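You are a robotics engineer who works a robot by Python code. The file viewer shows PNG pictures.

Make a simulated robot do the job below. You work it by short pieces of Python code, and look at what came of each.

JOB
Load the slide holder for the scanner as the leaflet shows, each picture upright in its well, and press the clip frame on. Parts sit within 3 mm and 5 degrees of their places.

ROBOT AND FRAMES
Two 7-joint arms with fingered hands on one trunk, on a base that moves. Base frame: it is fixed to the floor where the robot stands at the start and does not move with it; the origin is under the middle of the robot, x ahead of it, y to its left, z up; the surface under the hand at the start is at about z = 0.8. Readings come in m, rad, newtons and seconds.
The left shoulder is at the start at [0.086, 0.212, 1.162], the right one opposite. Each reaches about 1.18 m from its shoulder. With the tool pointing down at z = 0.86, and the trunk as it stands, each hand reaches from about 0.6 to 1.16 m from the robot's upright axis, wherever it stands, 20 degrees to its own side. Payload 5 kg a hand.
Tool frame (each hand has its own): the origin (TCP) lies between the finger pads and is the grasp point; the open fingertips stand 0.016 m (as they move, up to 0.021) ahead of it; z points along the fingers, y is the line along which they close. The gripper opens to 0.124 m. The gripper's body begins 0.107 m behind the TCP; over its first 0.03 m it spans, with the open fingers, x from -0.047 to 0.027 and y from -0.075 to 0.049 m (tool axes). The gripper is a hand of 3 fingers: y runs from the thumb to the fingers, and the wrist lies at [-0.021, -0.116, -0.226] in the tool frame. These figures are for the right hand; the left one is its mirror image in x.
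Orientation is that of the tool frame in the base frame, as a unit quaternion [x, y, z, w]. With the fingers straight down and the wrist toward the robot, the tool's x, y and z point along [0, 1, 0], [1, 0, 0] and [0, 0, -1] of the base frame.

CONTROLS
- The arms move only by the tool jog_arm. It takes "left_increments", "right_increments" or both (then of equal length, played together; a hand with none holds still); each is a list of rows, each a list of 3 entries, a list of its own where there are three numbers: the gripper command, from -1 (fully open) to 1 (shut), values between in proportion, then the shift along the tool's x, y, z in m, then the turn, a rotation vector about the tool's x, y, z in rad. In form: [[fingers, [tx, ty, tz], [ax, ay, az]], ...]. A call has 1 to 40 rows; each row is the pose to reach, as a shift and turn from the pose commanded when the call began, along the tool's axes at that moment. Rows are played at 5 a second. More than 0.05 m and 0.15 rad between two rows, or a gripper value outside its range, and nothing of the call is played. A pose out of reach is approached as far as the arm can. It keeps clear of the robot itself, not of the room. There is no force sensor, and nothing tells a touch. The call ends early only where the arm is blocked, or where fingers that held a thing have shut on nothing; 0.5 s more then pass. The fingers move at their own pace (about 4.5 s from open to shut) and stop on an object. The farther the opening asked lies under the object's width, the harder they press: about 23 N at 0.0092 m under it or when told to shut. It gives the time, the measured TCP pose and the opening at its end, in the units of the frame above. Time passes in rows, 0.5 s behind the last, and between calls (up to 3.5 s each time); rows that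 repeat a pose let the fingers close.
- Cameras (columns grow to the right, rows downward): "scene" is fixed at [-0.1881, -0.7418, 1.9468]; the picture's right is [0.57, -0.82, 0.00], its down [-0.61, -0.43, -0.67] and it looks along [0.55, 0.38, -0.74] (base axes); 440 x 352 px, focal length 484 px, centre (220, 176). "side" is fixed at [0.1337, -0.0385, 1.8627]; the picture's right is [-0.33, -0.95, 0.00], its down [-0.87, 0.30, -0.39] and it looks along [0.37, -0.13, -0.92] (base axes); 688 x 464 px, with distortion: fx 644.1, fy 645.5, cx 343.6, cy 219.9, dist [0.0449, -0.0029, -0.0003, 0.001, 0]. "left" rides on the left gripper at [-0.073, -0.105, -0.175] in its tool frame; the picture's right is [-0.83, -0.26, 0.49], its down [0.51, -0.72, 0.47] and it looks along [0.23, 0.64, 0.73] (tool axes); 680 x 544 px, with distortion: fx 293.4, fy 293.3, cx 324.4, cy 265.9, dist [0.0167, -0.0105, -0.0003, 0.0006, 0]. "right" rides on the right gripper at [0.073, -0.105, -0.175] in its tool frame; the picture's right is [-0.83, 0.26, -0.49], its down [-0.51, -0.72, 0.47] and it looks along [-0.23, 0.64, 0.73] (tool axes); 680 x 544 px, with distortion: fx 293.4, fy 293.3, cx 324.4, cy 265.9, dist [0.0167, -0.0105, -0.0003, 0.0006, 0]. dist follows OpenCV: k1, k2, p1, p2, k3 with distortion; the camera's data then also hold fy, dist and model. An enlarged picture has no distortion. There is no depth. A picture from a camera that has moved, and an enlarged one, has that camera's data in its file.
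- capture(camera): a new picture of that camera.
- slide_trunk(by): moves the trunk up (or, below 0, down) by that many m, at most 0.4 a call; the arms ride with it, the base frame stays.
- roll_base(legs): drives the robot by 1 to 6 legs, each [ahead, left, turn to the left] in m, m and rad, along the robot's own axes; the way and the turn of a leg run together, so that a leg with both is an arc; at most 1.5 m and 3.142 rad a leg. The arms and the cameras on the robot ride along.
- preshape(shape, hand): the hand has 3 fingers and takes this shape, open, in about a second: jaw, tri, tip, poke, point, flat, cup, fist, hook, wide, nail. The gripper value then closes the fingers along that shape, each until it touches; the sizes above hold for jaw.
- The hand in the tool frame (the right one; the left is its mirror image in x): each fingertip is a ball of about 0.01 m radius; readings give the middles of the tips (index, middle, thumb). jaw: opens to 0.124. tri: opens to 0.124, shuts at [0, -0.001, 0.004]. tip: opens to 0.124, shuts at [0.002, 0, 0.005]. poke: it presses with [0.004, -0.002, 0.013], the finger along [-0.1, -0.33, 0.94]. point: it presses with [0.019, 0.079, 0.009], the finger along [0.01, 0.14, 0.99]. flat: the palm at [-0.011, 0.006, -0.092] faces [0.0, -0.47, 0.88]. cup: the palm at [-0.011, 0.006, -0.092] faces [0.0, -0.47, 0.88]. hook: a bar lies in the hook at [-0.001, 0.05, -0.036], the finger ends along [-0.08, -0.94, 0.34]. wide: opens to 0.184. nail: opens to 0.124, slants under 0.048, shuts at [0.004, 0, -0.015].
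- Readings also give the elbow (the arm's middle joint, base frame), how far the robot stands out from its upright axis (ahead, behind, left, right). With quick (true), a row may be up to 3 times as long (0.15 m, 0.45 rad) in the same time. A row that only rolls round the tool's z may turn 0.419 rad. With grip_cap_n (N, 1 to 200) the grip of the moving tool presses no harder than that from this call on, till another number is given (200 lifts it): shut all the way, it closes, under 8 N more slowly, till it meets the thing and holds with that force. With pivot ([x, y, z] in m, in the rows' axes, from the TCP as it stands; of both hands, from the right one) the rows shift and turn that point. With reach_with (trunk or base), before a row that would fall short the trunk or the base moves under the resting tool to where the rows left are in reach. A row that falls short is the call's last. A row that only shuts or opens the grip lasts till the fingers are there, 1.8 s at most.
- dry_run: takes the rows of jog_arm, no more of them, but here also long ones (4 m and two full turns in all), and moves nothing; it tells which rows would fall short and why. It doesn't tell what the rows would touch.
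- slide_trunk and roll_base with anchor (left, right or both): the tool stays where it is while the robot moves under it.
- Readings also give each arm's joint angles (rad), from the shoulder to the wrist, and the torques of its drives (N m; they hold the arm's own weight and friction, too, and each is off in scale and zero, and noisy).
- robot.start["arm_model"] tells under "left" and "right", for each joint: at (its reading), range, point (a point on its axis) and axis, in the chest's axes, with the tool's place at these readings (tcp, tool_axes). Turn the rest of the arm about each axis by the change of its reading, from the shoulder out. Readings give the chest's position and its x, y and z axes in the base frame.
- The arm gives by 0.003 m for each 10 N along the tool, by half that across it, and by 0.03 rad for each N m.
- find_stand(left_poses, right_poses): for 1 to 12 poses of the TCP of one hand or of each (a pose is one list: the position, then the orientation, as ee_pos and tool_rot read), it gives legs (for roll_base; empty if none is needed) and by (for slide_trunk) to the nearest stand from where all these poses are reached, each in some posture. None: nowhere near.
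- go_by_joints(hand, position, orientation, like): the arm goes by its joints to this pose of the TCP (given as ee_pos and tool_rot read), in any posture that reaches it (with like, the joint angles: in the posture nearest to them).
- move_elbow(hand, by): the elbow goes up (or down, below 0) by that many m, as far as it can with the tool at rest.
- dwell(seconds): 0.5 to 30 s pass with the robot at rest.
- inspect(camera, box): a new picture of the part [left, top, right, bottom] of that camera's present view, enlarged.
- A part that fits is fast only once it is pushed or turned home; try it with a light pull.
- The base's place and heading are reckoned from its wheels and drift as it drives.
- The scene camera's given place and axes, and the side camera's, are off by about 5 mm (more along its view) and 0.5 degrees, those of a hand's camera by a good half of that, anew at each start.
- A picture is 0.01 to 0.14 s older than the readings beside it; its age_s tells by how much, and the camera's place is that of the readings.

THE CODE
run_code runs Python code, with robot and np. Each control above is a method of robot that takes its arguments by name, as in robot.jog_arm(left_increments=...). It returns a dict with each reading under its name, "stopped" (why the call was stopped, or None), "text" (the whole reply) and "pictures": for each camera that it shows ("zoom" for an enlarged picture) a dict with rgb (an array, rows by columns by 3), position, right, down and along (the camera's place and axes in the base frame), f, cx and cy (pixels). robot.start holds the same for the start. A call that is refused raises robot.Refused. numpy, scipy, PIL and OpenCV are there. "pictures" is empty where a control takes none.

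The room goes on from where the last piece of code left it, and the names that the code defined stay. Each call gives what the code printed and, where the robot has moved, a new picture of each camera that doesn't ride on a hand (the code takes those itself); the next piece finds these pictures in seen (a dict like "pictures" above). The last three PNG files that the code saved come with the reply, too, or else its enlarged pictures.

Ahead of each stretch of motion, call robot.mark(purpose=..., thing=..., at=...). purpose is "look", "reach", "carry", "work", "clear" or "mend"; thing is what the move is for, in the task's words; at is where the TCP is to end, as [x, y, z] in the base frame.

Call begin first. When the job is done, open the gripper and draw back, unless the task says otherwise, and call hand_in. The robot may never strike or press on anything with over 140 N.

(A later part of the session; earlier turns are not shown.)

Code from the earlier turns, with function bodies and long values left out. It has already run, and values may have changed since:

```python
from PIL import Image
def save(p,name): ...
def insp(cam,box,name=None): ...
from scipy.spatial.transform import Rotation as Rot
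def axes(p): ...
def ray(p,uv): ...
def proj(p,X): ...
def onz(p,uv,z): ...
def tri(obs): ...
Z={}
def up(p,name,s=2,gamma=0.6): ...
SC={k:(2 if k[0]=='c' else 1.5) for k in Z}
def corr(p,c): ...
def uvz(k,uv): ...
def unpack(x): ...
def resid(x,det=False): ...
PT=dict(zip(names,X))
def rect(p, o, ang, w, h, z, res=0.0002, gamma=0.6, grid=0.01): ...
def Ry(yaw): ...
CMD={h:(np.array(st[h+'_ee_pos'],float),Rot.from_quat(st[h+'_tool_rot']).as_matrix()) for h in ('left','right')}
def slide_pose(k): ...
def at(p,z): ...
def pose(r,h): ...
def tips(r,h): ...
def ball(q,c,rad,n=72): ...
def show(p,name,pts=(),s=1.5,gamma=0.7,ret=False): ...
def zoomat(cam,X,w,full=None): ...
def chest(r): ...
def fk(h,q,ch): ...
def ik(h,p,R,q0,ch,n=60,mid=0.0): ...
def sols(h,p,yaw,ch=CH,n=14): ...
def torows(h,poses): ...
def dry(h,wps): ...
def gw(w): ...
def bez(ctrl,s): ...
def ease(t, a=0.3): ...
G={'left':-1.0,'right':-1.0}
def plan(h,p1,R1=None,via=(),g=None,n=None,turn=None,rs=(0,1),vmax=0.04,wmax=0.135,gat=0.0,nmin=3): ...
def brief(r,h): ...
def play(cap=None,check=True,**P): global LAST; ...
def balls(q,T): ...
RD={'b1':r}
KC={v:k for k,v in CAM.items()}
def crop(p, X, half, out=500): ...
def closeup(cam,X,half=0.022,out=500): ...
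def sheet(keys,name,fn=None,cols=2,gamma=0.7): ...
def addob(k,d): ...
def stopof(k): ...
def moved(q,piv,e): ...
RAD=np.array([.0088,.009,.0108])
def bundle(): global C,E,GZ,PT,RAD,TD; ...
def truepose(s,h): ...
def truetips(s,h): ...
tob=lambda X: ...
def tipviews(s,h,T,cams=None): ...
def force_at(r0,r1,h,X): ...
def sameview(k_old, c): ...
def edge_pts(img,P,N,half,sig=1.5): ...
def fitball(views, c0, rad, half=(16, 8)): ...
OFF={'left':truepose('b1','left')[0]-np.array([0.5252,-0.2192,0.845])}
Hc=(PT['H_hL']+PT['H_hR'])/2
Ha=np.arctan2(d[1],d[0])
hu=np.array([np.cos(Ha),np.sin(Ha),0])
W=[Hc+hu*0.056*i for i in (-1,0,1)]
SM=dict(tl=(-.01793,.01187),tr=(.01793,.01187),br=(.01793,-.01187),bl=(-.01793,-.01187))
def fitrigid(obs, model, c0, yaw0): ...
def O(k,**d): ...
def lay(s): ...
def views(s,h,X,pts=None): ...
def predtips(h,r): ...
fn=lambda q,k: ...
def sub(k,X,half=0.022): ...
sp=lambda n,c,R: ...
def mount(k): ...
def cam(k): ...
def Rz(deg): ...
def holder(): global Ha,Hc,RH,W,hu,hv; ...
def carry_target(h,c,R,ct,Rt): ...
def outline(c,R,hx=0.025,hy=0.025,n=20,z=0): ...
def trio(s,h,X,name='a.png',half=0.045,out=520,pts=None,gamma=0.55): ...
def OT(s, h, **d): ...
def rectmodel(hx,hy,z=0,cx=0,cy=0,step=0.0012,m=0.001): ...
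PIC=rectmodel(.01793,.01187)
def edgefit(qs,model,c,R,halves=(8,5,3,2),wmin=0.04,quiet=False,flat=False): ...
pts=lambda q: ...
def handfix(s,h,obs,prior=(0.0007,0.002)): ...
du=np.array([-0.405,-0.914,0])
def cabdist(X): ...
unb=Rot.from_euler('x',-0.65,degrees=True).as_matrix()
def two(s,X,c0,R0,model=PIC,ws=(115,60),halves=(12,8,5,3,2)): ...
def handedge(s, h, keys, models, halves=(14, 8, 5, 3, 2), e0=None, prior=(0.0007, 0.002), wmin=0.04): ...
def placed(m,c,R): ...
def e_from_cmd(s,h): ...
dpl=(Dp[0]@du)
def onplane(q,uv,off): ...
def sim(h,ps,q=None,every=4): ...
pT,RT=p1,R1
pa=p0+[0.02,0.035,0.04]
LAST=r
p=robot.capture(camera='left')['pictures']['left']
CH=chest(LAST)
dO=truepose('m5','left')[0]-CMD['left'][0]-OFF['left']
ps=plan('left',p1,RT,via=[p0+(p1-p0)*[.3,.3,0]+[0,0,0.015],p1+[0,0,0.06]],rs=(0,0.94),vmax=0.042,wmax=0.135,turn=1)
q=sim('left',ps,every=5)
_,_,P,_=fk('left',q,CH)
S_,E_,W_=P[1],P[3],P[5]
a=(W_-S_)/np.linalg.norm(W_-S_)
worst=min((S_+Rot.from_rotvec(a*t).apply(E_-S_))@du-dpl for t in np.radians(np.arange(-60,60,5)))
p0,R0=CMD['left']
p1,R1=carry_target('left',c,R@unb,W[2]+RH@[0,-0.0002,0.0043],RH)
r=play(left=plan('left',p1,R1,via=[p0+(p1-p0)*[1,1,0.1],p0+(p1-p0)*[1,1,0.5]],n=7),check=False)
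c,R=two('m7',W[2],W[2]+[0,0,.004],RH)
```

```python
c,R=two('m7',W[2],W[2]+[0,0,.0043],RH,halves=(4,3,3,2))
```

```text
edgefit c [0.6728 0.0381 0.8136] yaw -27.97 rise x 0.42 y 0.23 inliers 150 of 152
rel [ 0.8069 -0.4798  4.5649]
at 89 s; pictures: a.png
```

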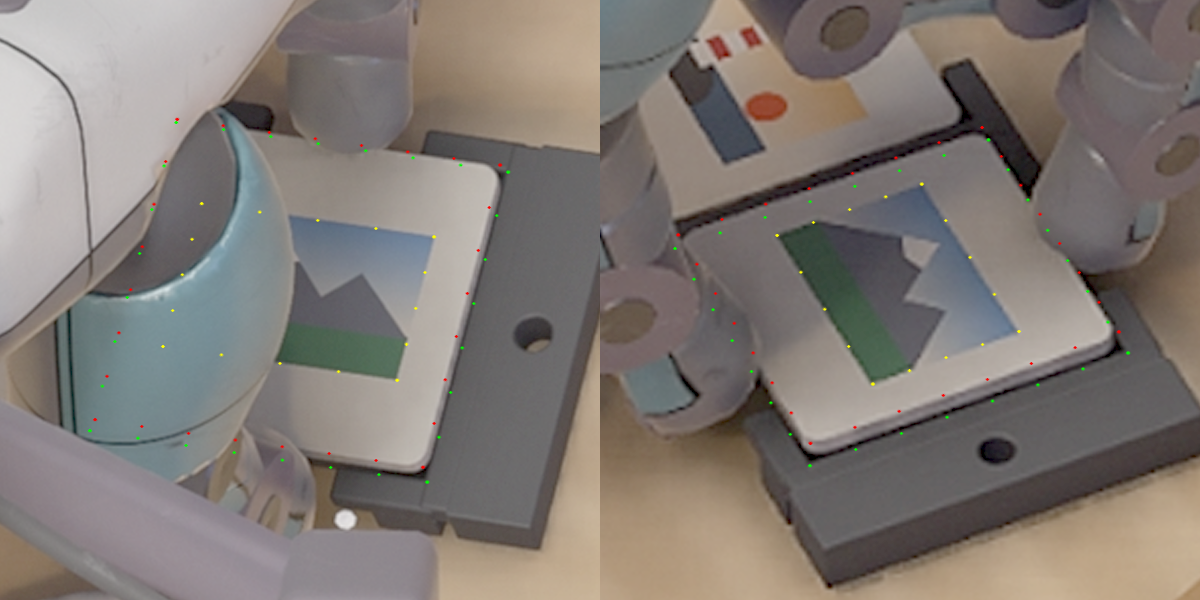

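```python
p0,R0=CMD['left']; p1=p0+RH@[-0.0007,0.0003,-0.001]; R1=Rz(-0.15)@R0
r=play(left=[(1,p0+(p1-p0)*[1,1,0.3],R1),(1,p1,R1),(1,p1,R1)],check=False); RD['m8']=r
print(force_at(RD['m7'],r,'left',p1))
c,R=two('m8',W[2],c+p1-p0,R,halves=(4,3,3,2))
d=(c-W[2])@RH*1000
if abs(d[0])<0.4 and abs(d[1]+0.15)<0.4:
    go=gw(0.056); r=play(left=[(go,p1,R1),(go,p1,R1)],check=False); RD['m9']=r
    c,R=two('m9',W[2],W[2]+[0,0,.0007],RH,halves=(4,3,3,2))
```

```text
left t 89.2 stopped None pos [0.6746, 0.0397, 0.817] cmd [0.6752 0.0397 0.8192] w 0.0475 tips [[-0.001, 0.0315, 0.0048], [0.0134, -0.0039, -0.0662], [-0.0009, -0.0339, 0.0023]]
   rot err [-0.0062  0.0039  0.0012] q [2.124, 0.803, -1.824, 1.848, 0.988, -0.785, 0.833] tau [35.81, -1.1, 17.36, 1.9, -0.41, 1.1, -0.04] elbow [0.3357, 0.47, 1.1508] chest [-0.0404, -0.0607, 1.1731]
(array([ 0.5445, -0.514 ,  0.526 ]), array([-0.6292,  2.3814, -0.4739,  0.8872, -0.5881,  0.0739,  2.1041]))
edgefit c [0.6736 0.0388 0.8125] yaw -28.25 rise x 0.36 y 0.46 inliers 152 of 153
rel [-0.1449 -0.1285  3.4658]
left t 90.8 stopped None pos [0.6747, 0.0397, 0.8169] cmd [0.6752 0.0397 0.8192] w 0.0555 tips [[-0.0011, 0.0375, 0.0054], [0.0134, -0.0039, -0.0662], [0.0, -0.041, 0.0027]]
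   rot err [-0.0062  0.0039  0.0012] q [2.124, 0.803, -1.824, 1.848, 0.99, -0.785, 0.833] tau [35.23, -0.25, 17.09, 2.08, -0.37, 1.15, 0.03] elbow [0.3357, 0.47, 1.1508] chest [-0.0404, -0.0607, 1.1731]
edgefit c [0.6739 0.0388 0.8096] yaw -27.98 rise x 0.10 y 0.61 inliers 152 of 154
rel [-0.3386  0.1767  0.6154]
at 91 s; pictures: scene, side, a.png
```

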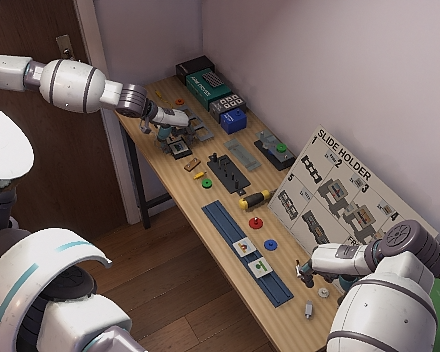

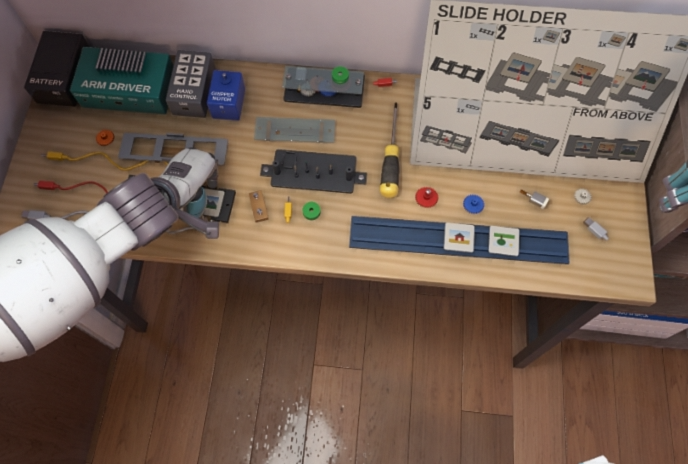

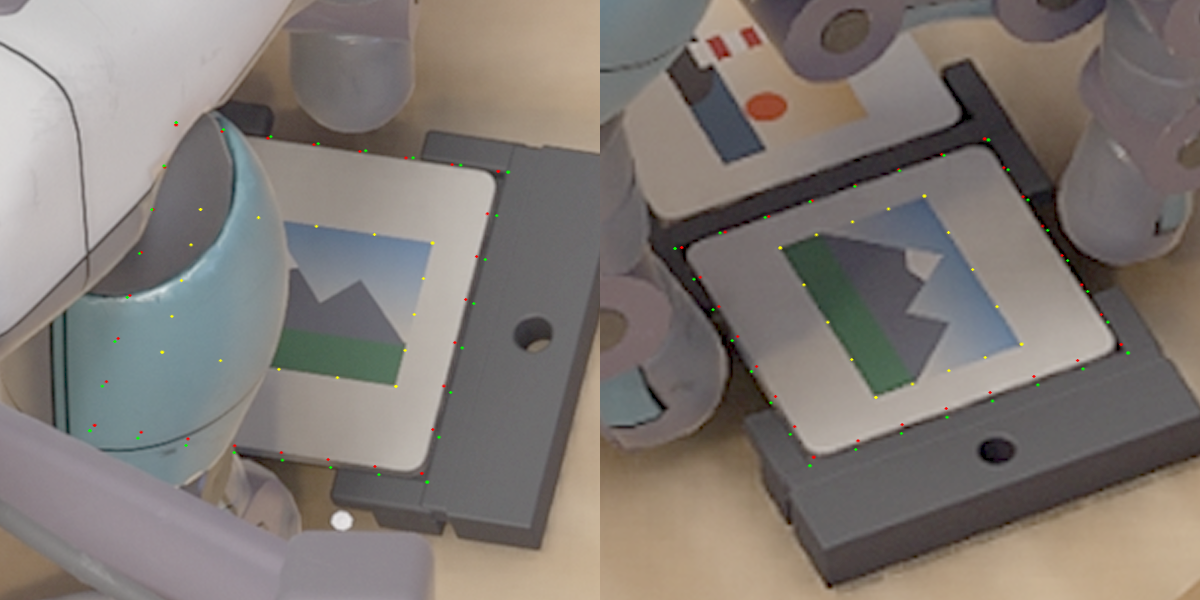

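```python
Fc=np.mean([PT[k] for k in ('F_1fl','F_1nl','F_3fr','F_3nr','F_1fr','F_1nr','F_3fl','F_3nl')],0)
d=PT['F_3fr']+PT['F_3nr']-PT['F_1fl']-PT['F_1nl']; Fa=np.arctan2(d[1],d[0]); RF=Rz(np.degrees(Fa)); print(Fc,np.degrees(Fa)+90)
tof=lambda X:(np.asarray(X)-Fc)@RF*1000
for k in PT:
    if k[0]=='F': print(k,tof(PT[k]))
Image.fromarray(np.vstack([rect(cam(k),Fc,Fa,0.22,0.075,GZ['F'],gamma=0.8) for k in ('sF','lF','cF')])).save('a.png')
ims=[show(crop(cam(k),Fc+RF@[x,0,-0.003],h_,500),None,s=1,gamma=0.5,ret=True) for x,h_ in ((0.095,0.025),(0,0.04)) for k in ('cF','rF')]
Image.fromarray(np.vstack([np.hstack(ims[:2]),np.hstack(ims[2:])])).save('b.png')
Z['l_m9_F']=zoomat('left',Fc+RF@[0.09,0,0],115); SC['l_m9_F']=1.5; show(Z['l_m9_F'],'c.png',gamma=0.5)
```

```text
[0.7996 0.072  0.8108] -22.883606475835393
F_1fl [-77.1233  18.8868  -0.0037]
F_1fr [-35.1647  18.8107   0.0109]
F_1nl [-77.1461 -18.9359  -0.0118]
F_1nr [-34.9574 -19.0072   0.0058]
F_2fl [-21.0253  18.8861  -0.0238]
F_2fr [20.972  18.8942  0.0091]
F_3fl [35.1679 19.0324 -0.0219]
F_3fr [77.0957 18.8564  0.0212]
F_3nl [ 35.0127 -18.7375  -0.0339]
F_3nr [ 77.1151 -18.9056   0.0334]
at 91 s; pictures: a.png, b.png, c.png
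```

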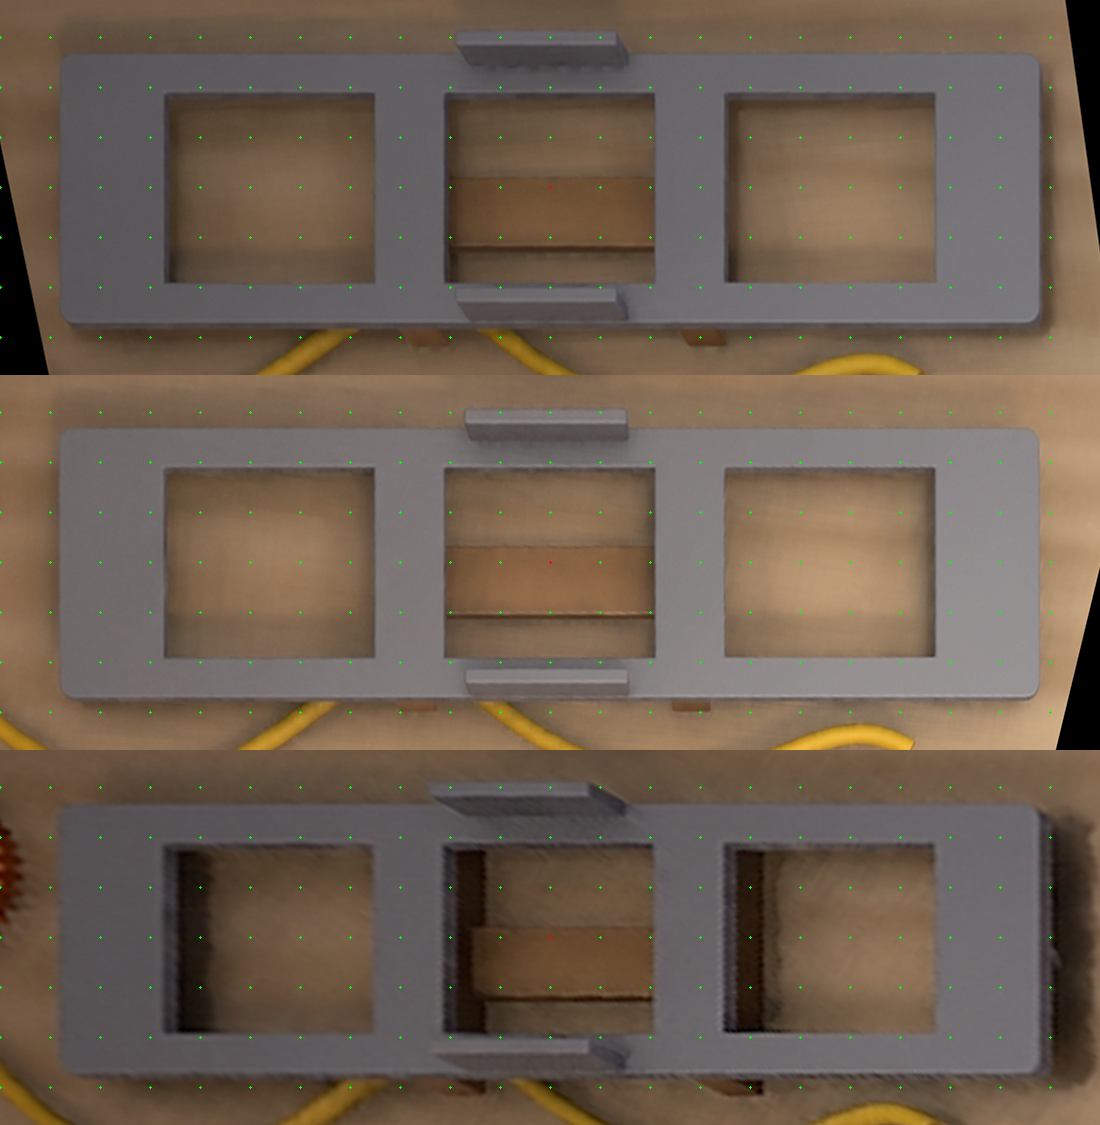

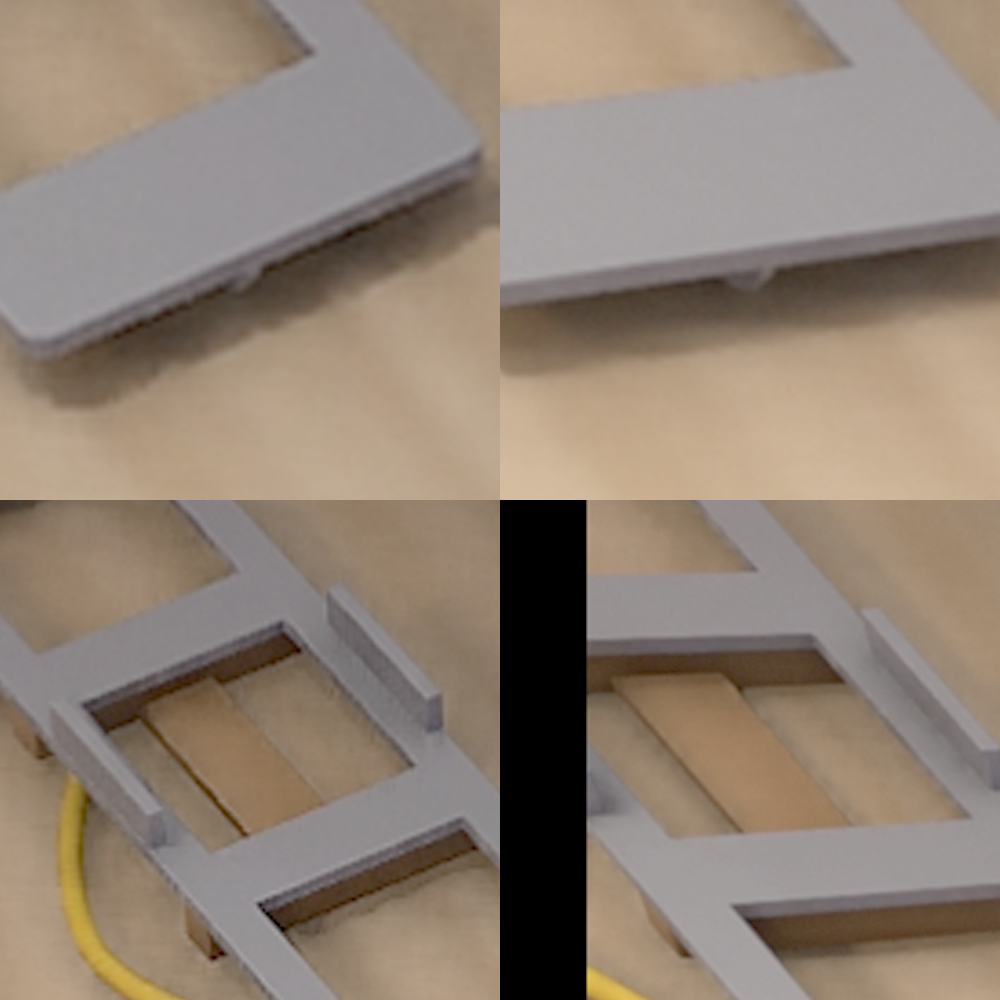

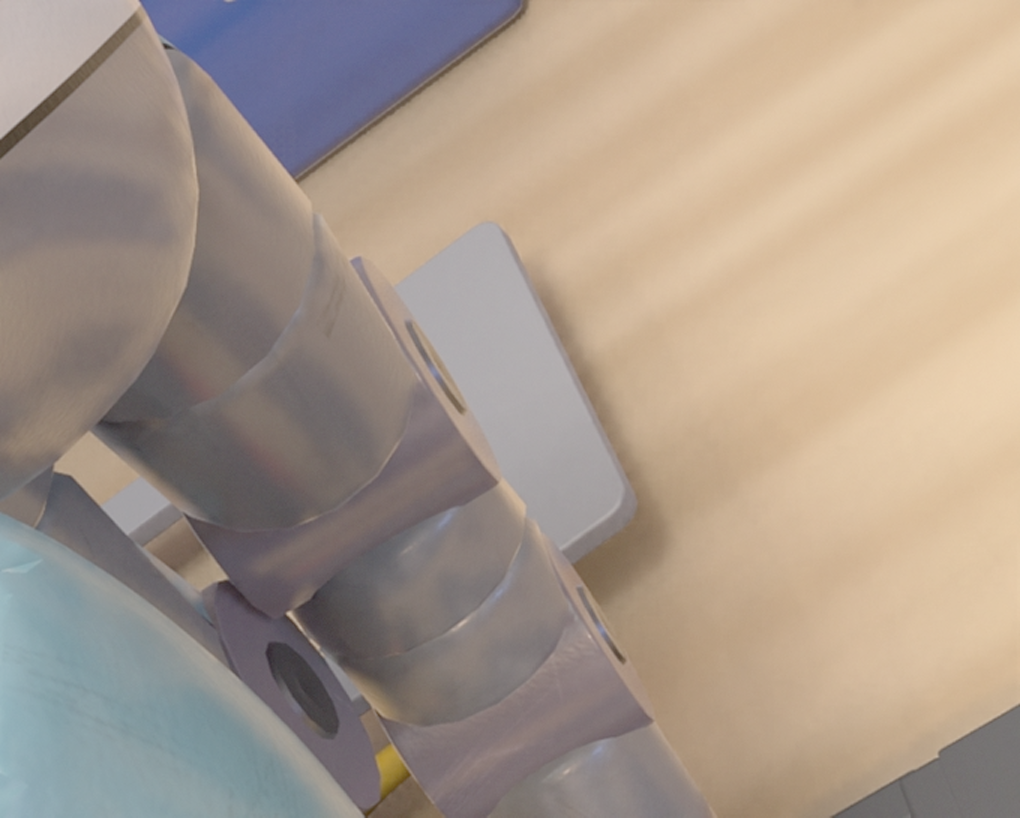

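```python
bx=tof(onz(cam('lF'),[uvz('lF',u) for u in [(300,125),(350,117),(0,170),(618,78)]],0.8005)); print(bx)
print('tab top',tof(tri([(cam('sF'),uvz('sF',(602,199))),(cam('cF'),uvz('cF',(511,309))),(cam('lF'),uvz('lF',(508,243))),(cam('rF'),uvz('rF',(230,170)))])[0]))
assert bx[:,1].min()>68
p0,R0=CMD['left']; OFF['left']=np.array([-0.0019,0.0002,-0.0005])
p1=Fc+[0,0,0.0073+0.0047+0.017]-OFF['left']; R1=Ry(Fa+np.pi/2+0.002)@Rot.from_rotvec([-0.028,0,0]).as_matrix()
robot.mark(purpose='reach',thing='clip frame',at=[float(p1[0]),float(p1[1]),0.82])
ps=plan('left',p1,R1,via=[p0+[0,0,0.04],p0+[0,0,0.045],p1+[0,0,0.02]],g=gw(0.061),rs=(0.25,1),vmax=0.025,gat=0.35); print(len(ps),[(o[1]-p0).round(4) for o in ps])
r=play(left=ps); RD['f1']=r
T9=predtips('left',r)
views('f1','left',Fc+[0,0,0.008],lambda q:[ball(q,T9[0],RAD[0],24),ball(q,T9[2],RAD[2],24),proj(q,[PT[k] for k in PT if k[0] in 'HF'])])
```

```text
[[ -30.5762   78.179   -10.3145]
 [ -17.7341   77.9633  -10.3145]
 [-114.6252   80.5776  -10.3145]
 [  46.0104   75.795   -10.3145]]
tab top [15.9435 26.5897  8.0465]
13 [array([0.   , 0.   , 0.001]), array([0.    , 0.    , 0.0065]), array([0.0008, 0.0002, 0.0165]), array([0.0049, 0.0012, 0.0266]), array([0.0144, 0.0037, 0.0336]), array([0.03  , 0.0076, 0.0376]), array([0.0508, 0.0129, 0.0388]), array([0.0748, 0.019 , 0.0377]), array([0.0987, 0.0251, 0.0344]), array([0.1173, 0.0298, 0.0293]), array([0.1251, 0.0318, 0.0242]), array([0.1262, 0.0321, 0.0216]), array([0.1262, 0.0321, 0.0211])]
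left t 93.9 stopped None pos [0.8004, 0.0721, 0.8387] cmd [0.8015 0.0718 0.8403] w 0.0599 tips [[-0.0001, 0.0402, 0.0051], [0.0133, -0.0044, -0.0571], [0.0003, -0.041, 0.0037]]
   rot err [-0.0009  0.0036  0.0015] q [2.133, 0.677, -1.791, 1.48, 1.227, -0.756, 0.599] tau [41.83, -0.41, 17.83, 0.88, -0.32, 1.43, -0.02] elbow [0.3738, 0.4231, 1.1555] chest [-0.0403, -0.0605, 1.1749]
at 94 s; pictures: scene, side, a.png, b.png, c.png
```

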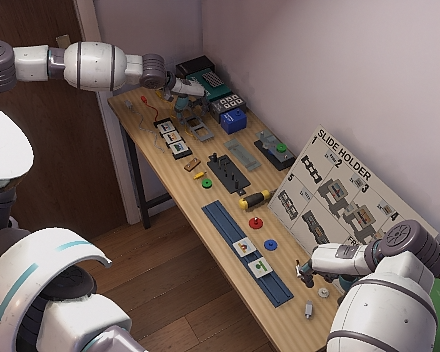

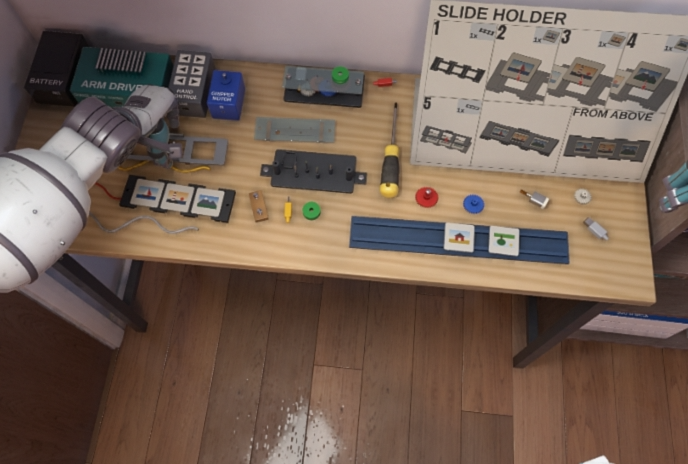

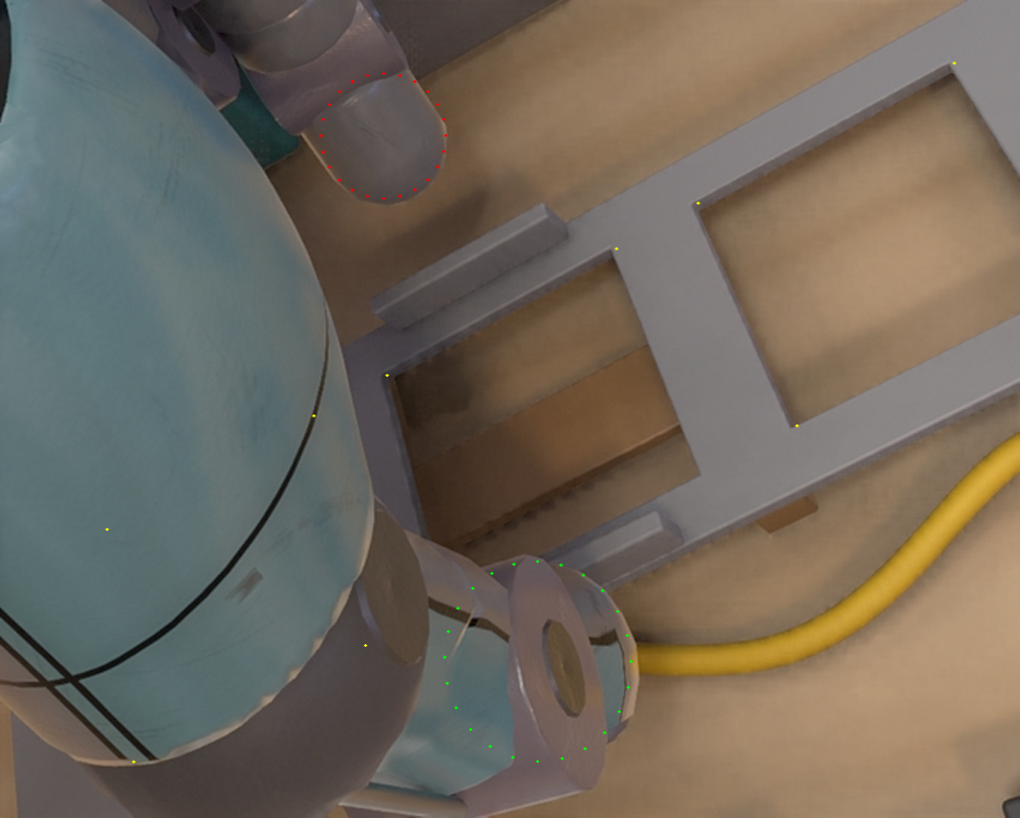

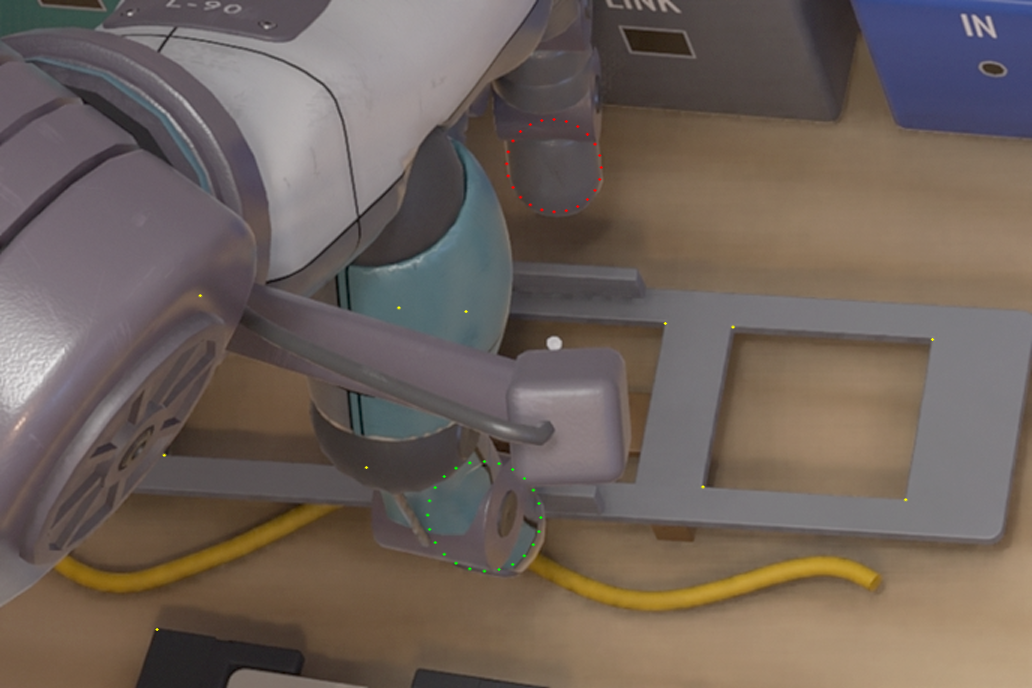

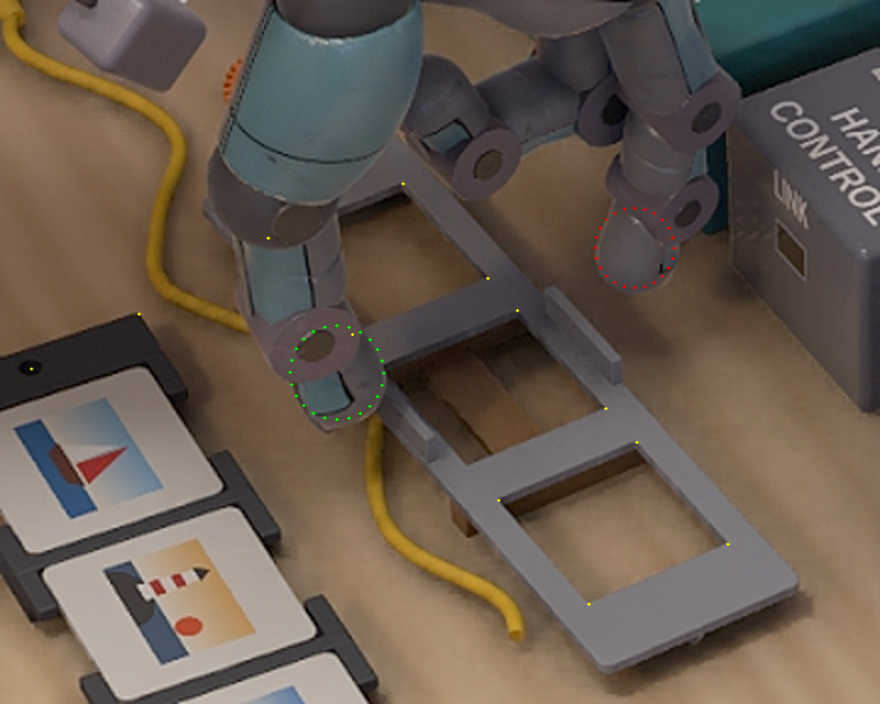

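```python
handfix('f1','left',[('l_f1',PT['F_2fl'],(386,376)),('l_f1',PT['F_2fr'],(613,248)),('l_f1',PT['F_3fl'],(693,203)),('l_f1',PT['F_3fr'],(950,62)),('l_f1',PT['F_3nl'],(792,427))],prior=(0.0015,0.002))
T9=truetips('f1','left'); print(tof(T9)); ks=tipviews('f1','left',T9)
c2,e=fitball([(cam('l_f1_2'),-60,10),(cam('c_f1_2'),-20,80),(cam('s_f1_2'),-10,60)],T9[2],RAD[2]); print('thumb',tof(c2),e)
c0,e=fitball([(cam('l_f1_0'),-10,140),(cam('c_f1_0'),80,200),(cam('s_f1_0'),0,170)],T9[0],RAD[0]); print('index',tof(c0),e)
sheet(ks[2:],'a.png',fn,gamma=0.6)
for c_,w in (('side',125),('scene',70)): k=KC[c_]+'_f1_H'; Z[k]=zoomat(c_,Hc,w); SC[k]=1.5
SL=[]
for i in range(3):
    cb,Rb_=edgefit([cam('s_f1_H'),cam('c_f1_H')],PIC,W[i]+[0,0,.0006],RH,halves=(3,3,2)); print((cb-W[i])@RH*1000); SL.append((cb,Rb_))
Image.fromarray(np.vstack([rect(cam(k),Hc,Ha,0.21,0.075,GZ['H']) for k in ('s_f1_H','c_f1_H')])).save('b.png')
Image.fromarray(np.vstack([np.hstack([rect(cam(k),PT[n],Ha,0.012,0.012,GZ['H'],res=0.00005,gamma=0.45,grid=0.001) for k in kk]) for n,kk in (('H_hL',('s_f1_H','c_f1_H','lH1','l_b14')),('H_hR',('s_f1_H','c_f1_H','lH2','l_m6')))])).save('c.png')
```

```text
E [-0.0004 -0.0004  0.0001  0.0018 -0.0005 -0.0003] max res 1.8 true-cmd [-0.0015 -0.0001 -0.0015] [0.0009 0.0031 0.0011]
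[[  0.1103  40.8493  23.8746]
 [-13.169   -5.3198  84.9454]
 [ -0.0358 -40.3613  23.2622]]
thumb [  0.3016 -40.7488  22.3195] 0.13348312108595747
index [ 0.138  40.0945 23.4527] 0.12718455289574895
edgefit c [0.7265 0.1372 0.8096] yaw -28.34 rise x -0.04 y 0.64 inliers 189 of 189
[ 0.1479 -0.0999  0.5719]
edgefit c [0.7001 0.0884 0.8095] yaw -28.59 rise x -0.02 y 0.66 inliers 194 of 194
[-0.4465 -0.2121  0.5379]
edgefit c [0.674  0.0389 0.8095] yaw -28.08 rise x -0.07 y 0.69 inliers 193 of 193
[-0.4473  0.1935  0.532 ]
at 94 s; pictures: a.png, b.png, c.png
```

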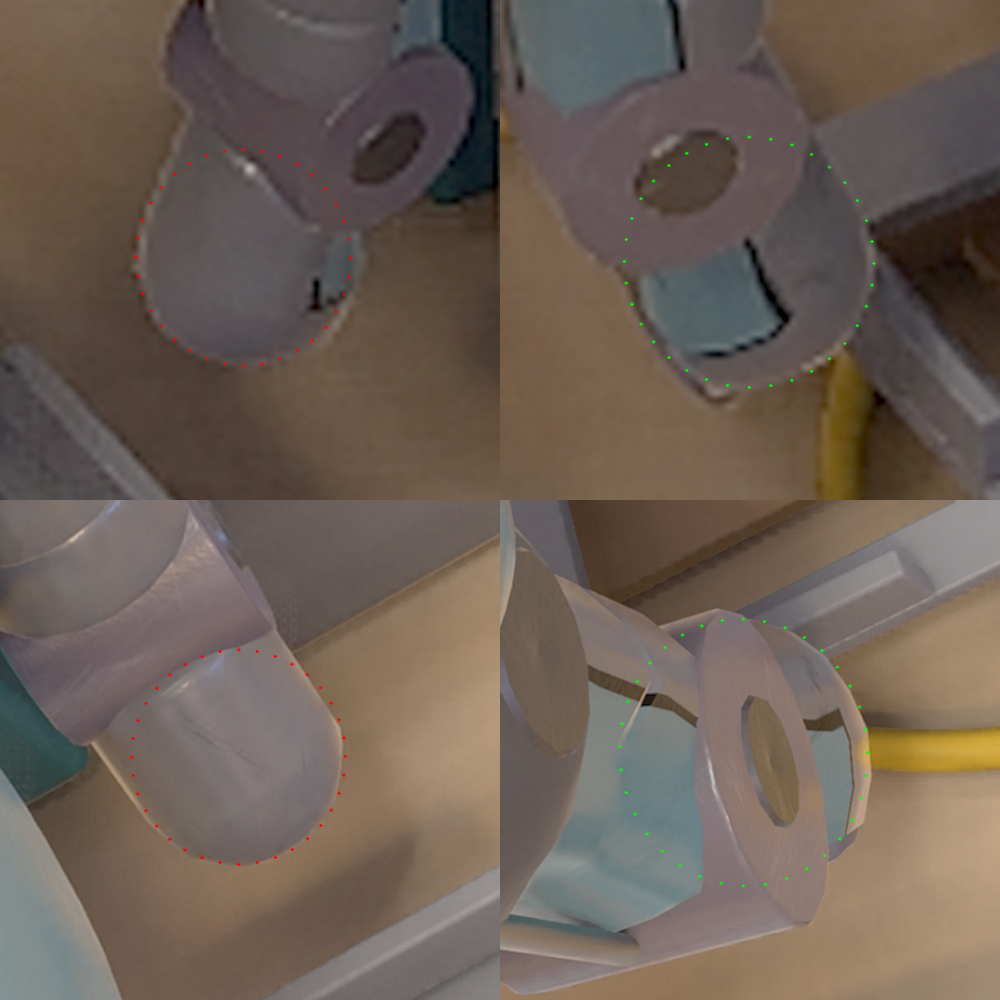

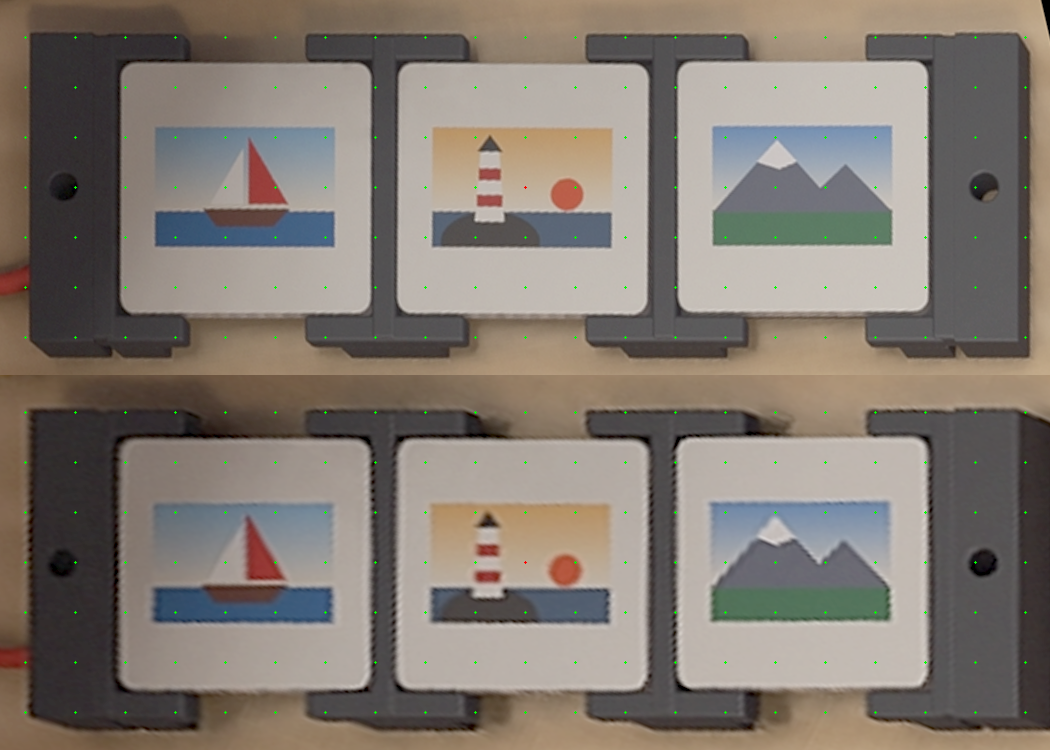

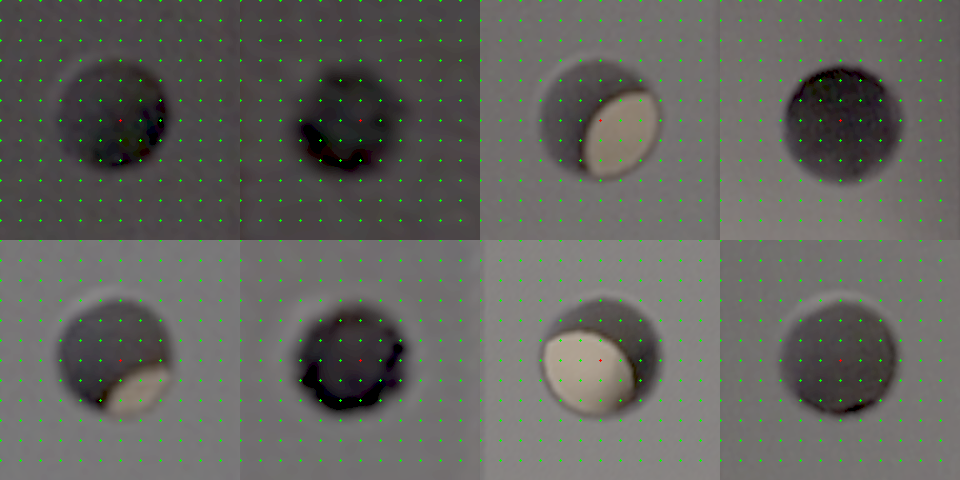

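```python
p0,R0=CMD['left']; OFF['left']=truepose('f1','left')[0]-p0; p1=p0+RF@[-0.0002,-0.0003,-0.0185]
ps=plan('left',p1,R0,n=5)+[(G['left'],p1,R0)]+[(1,p1,R0)]*4
r=play(left=ps,cap=6,check=False); RD['f2']=r; print(force_at(RD['f1'],r,'left',p1))
assert 0.049<r['left_width']<0.055
robot.mark(purpose='carry',thing='clip frame',at=[float(Hc[0]),float(Hc[1]),0.821])
r=play(left=[(1,p1+[0,0,z],R0) for z in (0.002,0.007,0.013,0.016)],check=False); RD['f3']=r
def cat(*ms): return np.vstack([m[0] for m in ms]),np.vstack([m[1] for m in ms])
FRM=cat(*[rectmodel(.021,.0189,cx=x,step=0.0015,m=0.002) for x in (-.05608,0,.05608)])
FM={k:(PT[k]-Fc)@RF for k in PT if k[0]=='F'}
def views2(s,h,X,pts=None):
    for c_,nm,w in [(h,'a.png',300),('side','b.png',130),('scene','c.png',70)]:
        k=KC[c_]+'_'+s; Z[k]=zoomat(c_,X+(hu*0.035 if c_==h else 0),w); SC[k]=2 if c_=='scene' else 1.5
        show(Z[k],nm,pts(cam(k)) if pts else (),s=SC[k])
cF=Fc+[0,0,0.016]
views2('f3','left',cF,lambda q:[proj(q,[cF+RF@v for v in FM.values()])])
```

```text
left t 97.0 stopped None pos [0.8014, 0.0727, 0.8198] cmd [0.8013 0.0721 0.8218] w 0.049 tips [[-0.0017, 0.0342, 0.0053], [0.0126, -0.005, -0.0685], [-0.0003, -0.0361, 0.0025]]
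   rot err [-0.0009  0.0036  0.0015] q [2.122, 0.672, -1.812, 1.471, 1.211, -0.728, 0.613] tau [41.8, -0.54, 17.55, 0.39, -0.25, 1.4, 0.04] elbow [0.3749, 0.4236, 1.1495] chest [-0.0406, -0.0596, 1.1735]
(array([0.1787, 0.1425, 0.1901]), array([-0.3754, -0.0043,  0.4241,  1.5821, -0.3845,  0.3707, -1.8794]))
Traceback (most recent call last):
  File "code78", line 4, in <module>
    assert 0.049<r['left_width']<0.055
           ^^^^^^^^^^^^^^^^^^^^^^^^^^^
AssertionError
at 97 s; pictures: scene, side
```

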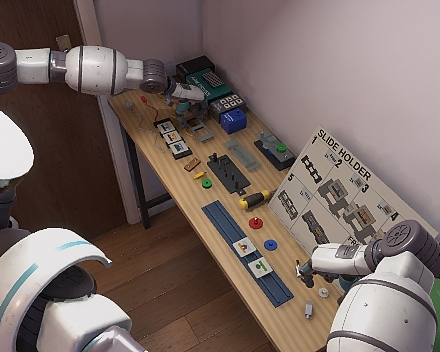

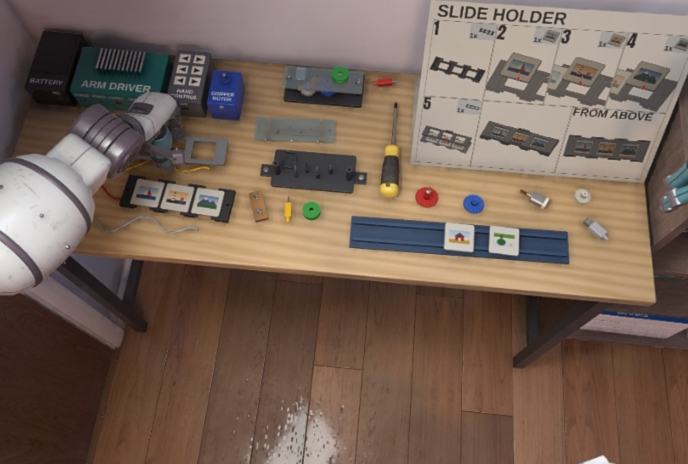

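```python
def cat(*ms): return np.vstack([m[0] for m in ms]),np.vstack([m[1] for m in ms])
FRM=cat(*[rectmodel(.021,.0189,cx=x,step=0.0015,m=0.002) for x in (-.05608,0,.05608)])
FM={k:(PT[k]-Fc)@RF for k in PT if k[0]=='F'}
def views2(s,h,X,pts=None):
    for c_,nm,w in [(h,'a.png',300),('side','b.png',130),('scene','c.png',70)]:
        k=KC[c_]+'_'+s; Z[k]=zoomat(c_,X+(hu*0.035 if c_==h else 0),w); SC[k]=2 if c_=='scene' else 1.5
        show(Z[k],nm,pts(cam(k)) if pts else (),s=SC[k])
T9=predtips('left',r); ks=tipviews('f2','left',T9)
c2,e=fitball([(cam('c_f2_2'),-20,80),(cam('s_f2_2'),-10,60)],T9[2],RAD[2]); print('thumb',tof(c2),e,tof(T9[2]))
c0,e=fitball([(cam('c_f2_0'),170,210),(cam('s_f2_0'),0,170)],T9[0],RAD[0]); print('index',tof(c0),e,tof(T9[0]))
views2('f2','left',Fc,lambda q:[proj(q,[Fc+RF@v for v in FM.values()]),ball(q,c0,RAD[0],24),ball(q,c2,RAD[2],24)])
```

```text
thumb [ -0.0421 -36.3019   3.7193] 0.13396045662139153 [  0.3067 -35.78     5.9673]
index [ 1.2599 33.843   6.7598] 0.17822907360378737 [ 1.566  34.5735  5.1366]
at 97 s; pictures: a.png, b.png, c.png
```

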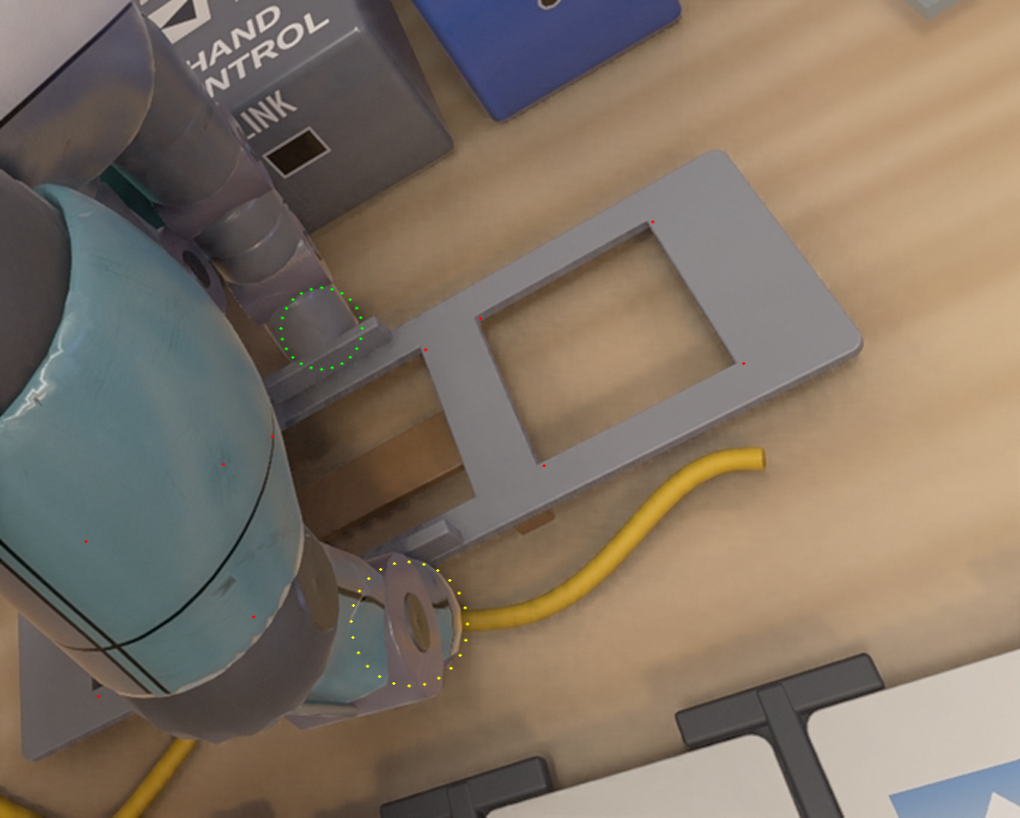

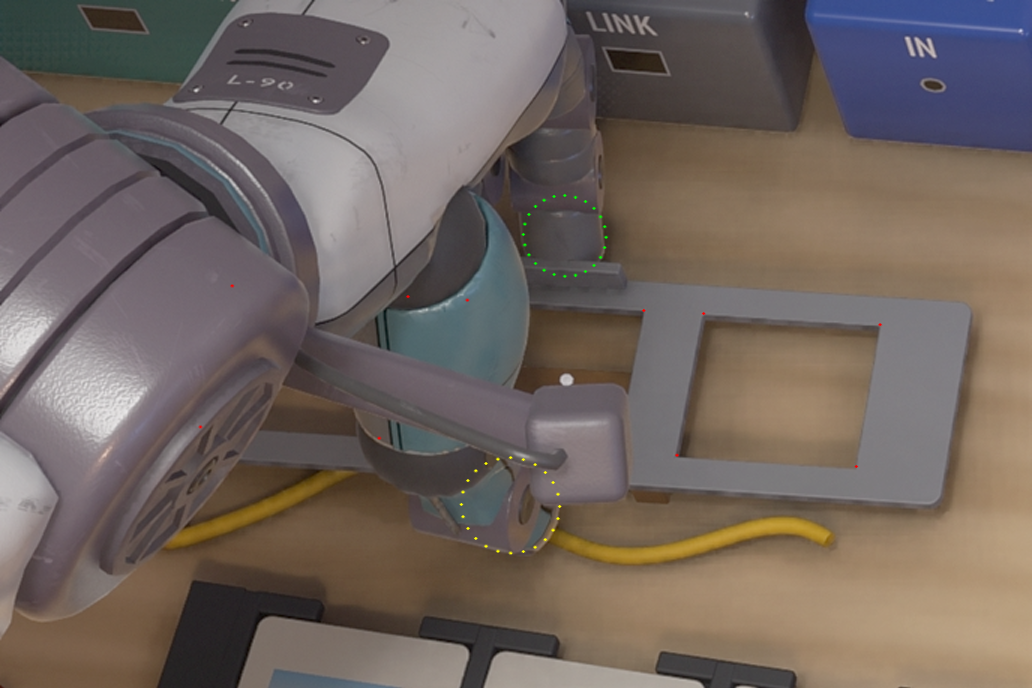

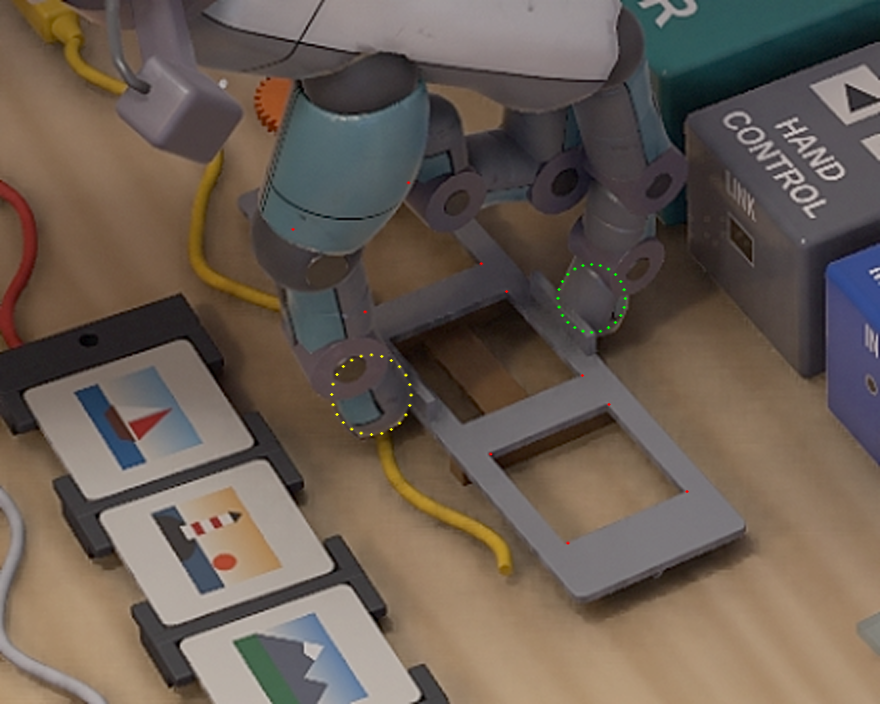

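```python
p1,R0=CMD['left']
robot.mark(purpose='carry',thing='clip frame',at=[float(Hc[0]),float(Hc[1]),0.821])
r=play(left=[(1,p1+[0,0,z],R0) for z in (0.002,0.007,0.013,0.016)],check=False); RD['f3']=r
cF=Fc+[0,0,0.016]
views2('f3','left',cF)
c,R=edgefit([cam('s_f3'),cam('c_f3')],FRM,cF,RF,halves=(4,3,2,2)); print(tof(c))
c_ref,R_ref=edgefit([cam('s_f2'),cam('c_f2')],FRM,Fc,RF,halves=(3,2,2)); print(tof(c_ref))
c_ref,R_ref=edgefit([cam('sF'),cam('cF')],FRM,Fc,RF,halves=(3,2,2)); print(tof(c_ref))
for k,nm in (('s_f3','b.png'),('c_f3','c.png')): show(Z[k],nm,[proj(cam(k),[c+R@v for v in FM.values()])],s=SC[k])
```

```text
left t 98.1 stopped None pos [0.8019, 0.0719, 0.8363] cmd [0.8013 0.0721 0.8378] w 0.049 tips [[-0.0017, 0.0342, 0.0053], [0.0131, -0.0038, -0.0714], [-0.0003, -0.0361, 0.0025]]
   rot err [-0.0014  0.0009  0.0031] q [2.136, 0.675, -1.798, 1.478, 1.227, -0.75, 0.6] tau [41.26, -1.55, 17.56, 0.15, -0.21, 1.31, 0.03] elbow [0.3713, 0.4221, 1.1561] chest [-0.0407, -0.0596, 1.1735]
edgefit c [0.7998 0.0718 0.8269] yaw -23.16 rise x -0.08 y 0.47 inliers 321 of 369
[ 0.0922  0.332  16.1161]
edgefit c [0.7989 0.072  0.8115] yaw -23.12 rise x -0.03 y 0.40 inliers 351 of 395
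[ 0.2748 -0.576   0.6443]
edgefit c [0.7993 0.072  0.8112] yaw -22.81 rise x -0.07 y 0.69 inliers 524 of 553
[ 0.0556 -0.2546  0.4059]
at 98 s; pictures: scene, side, a.png, b.png, c.png
```

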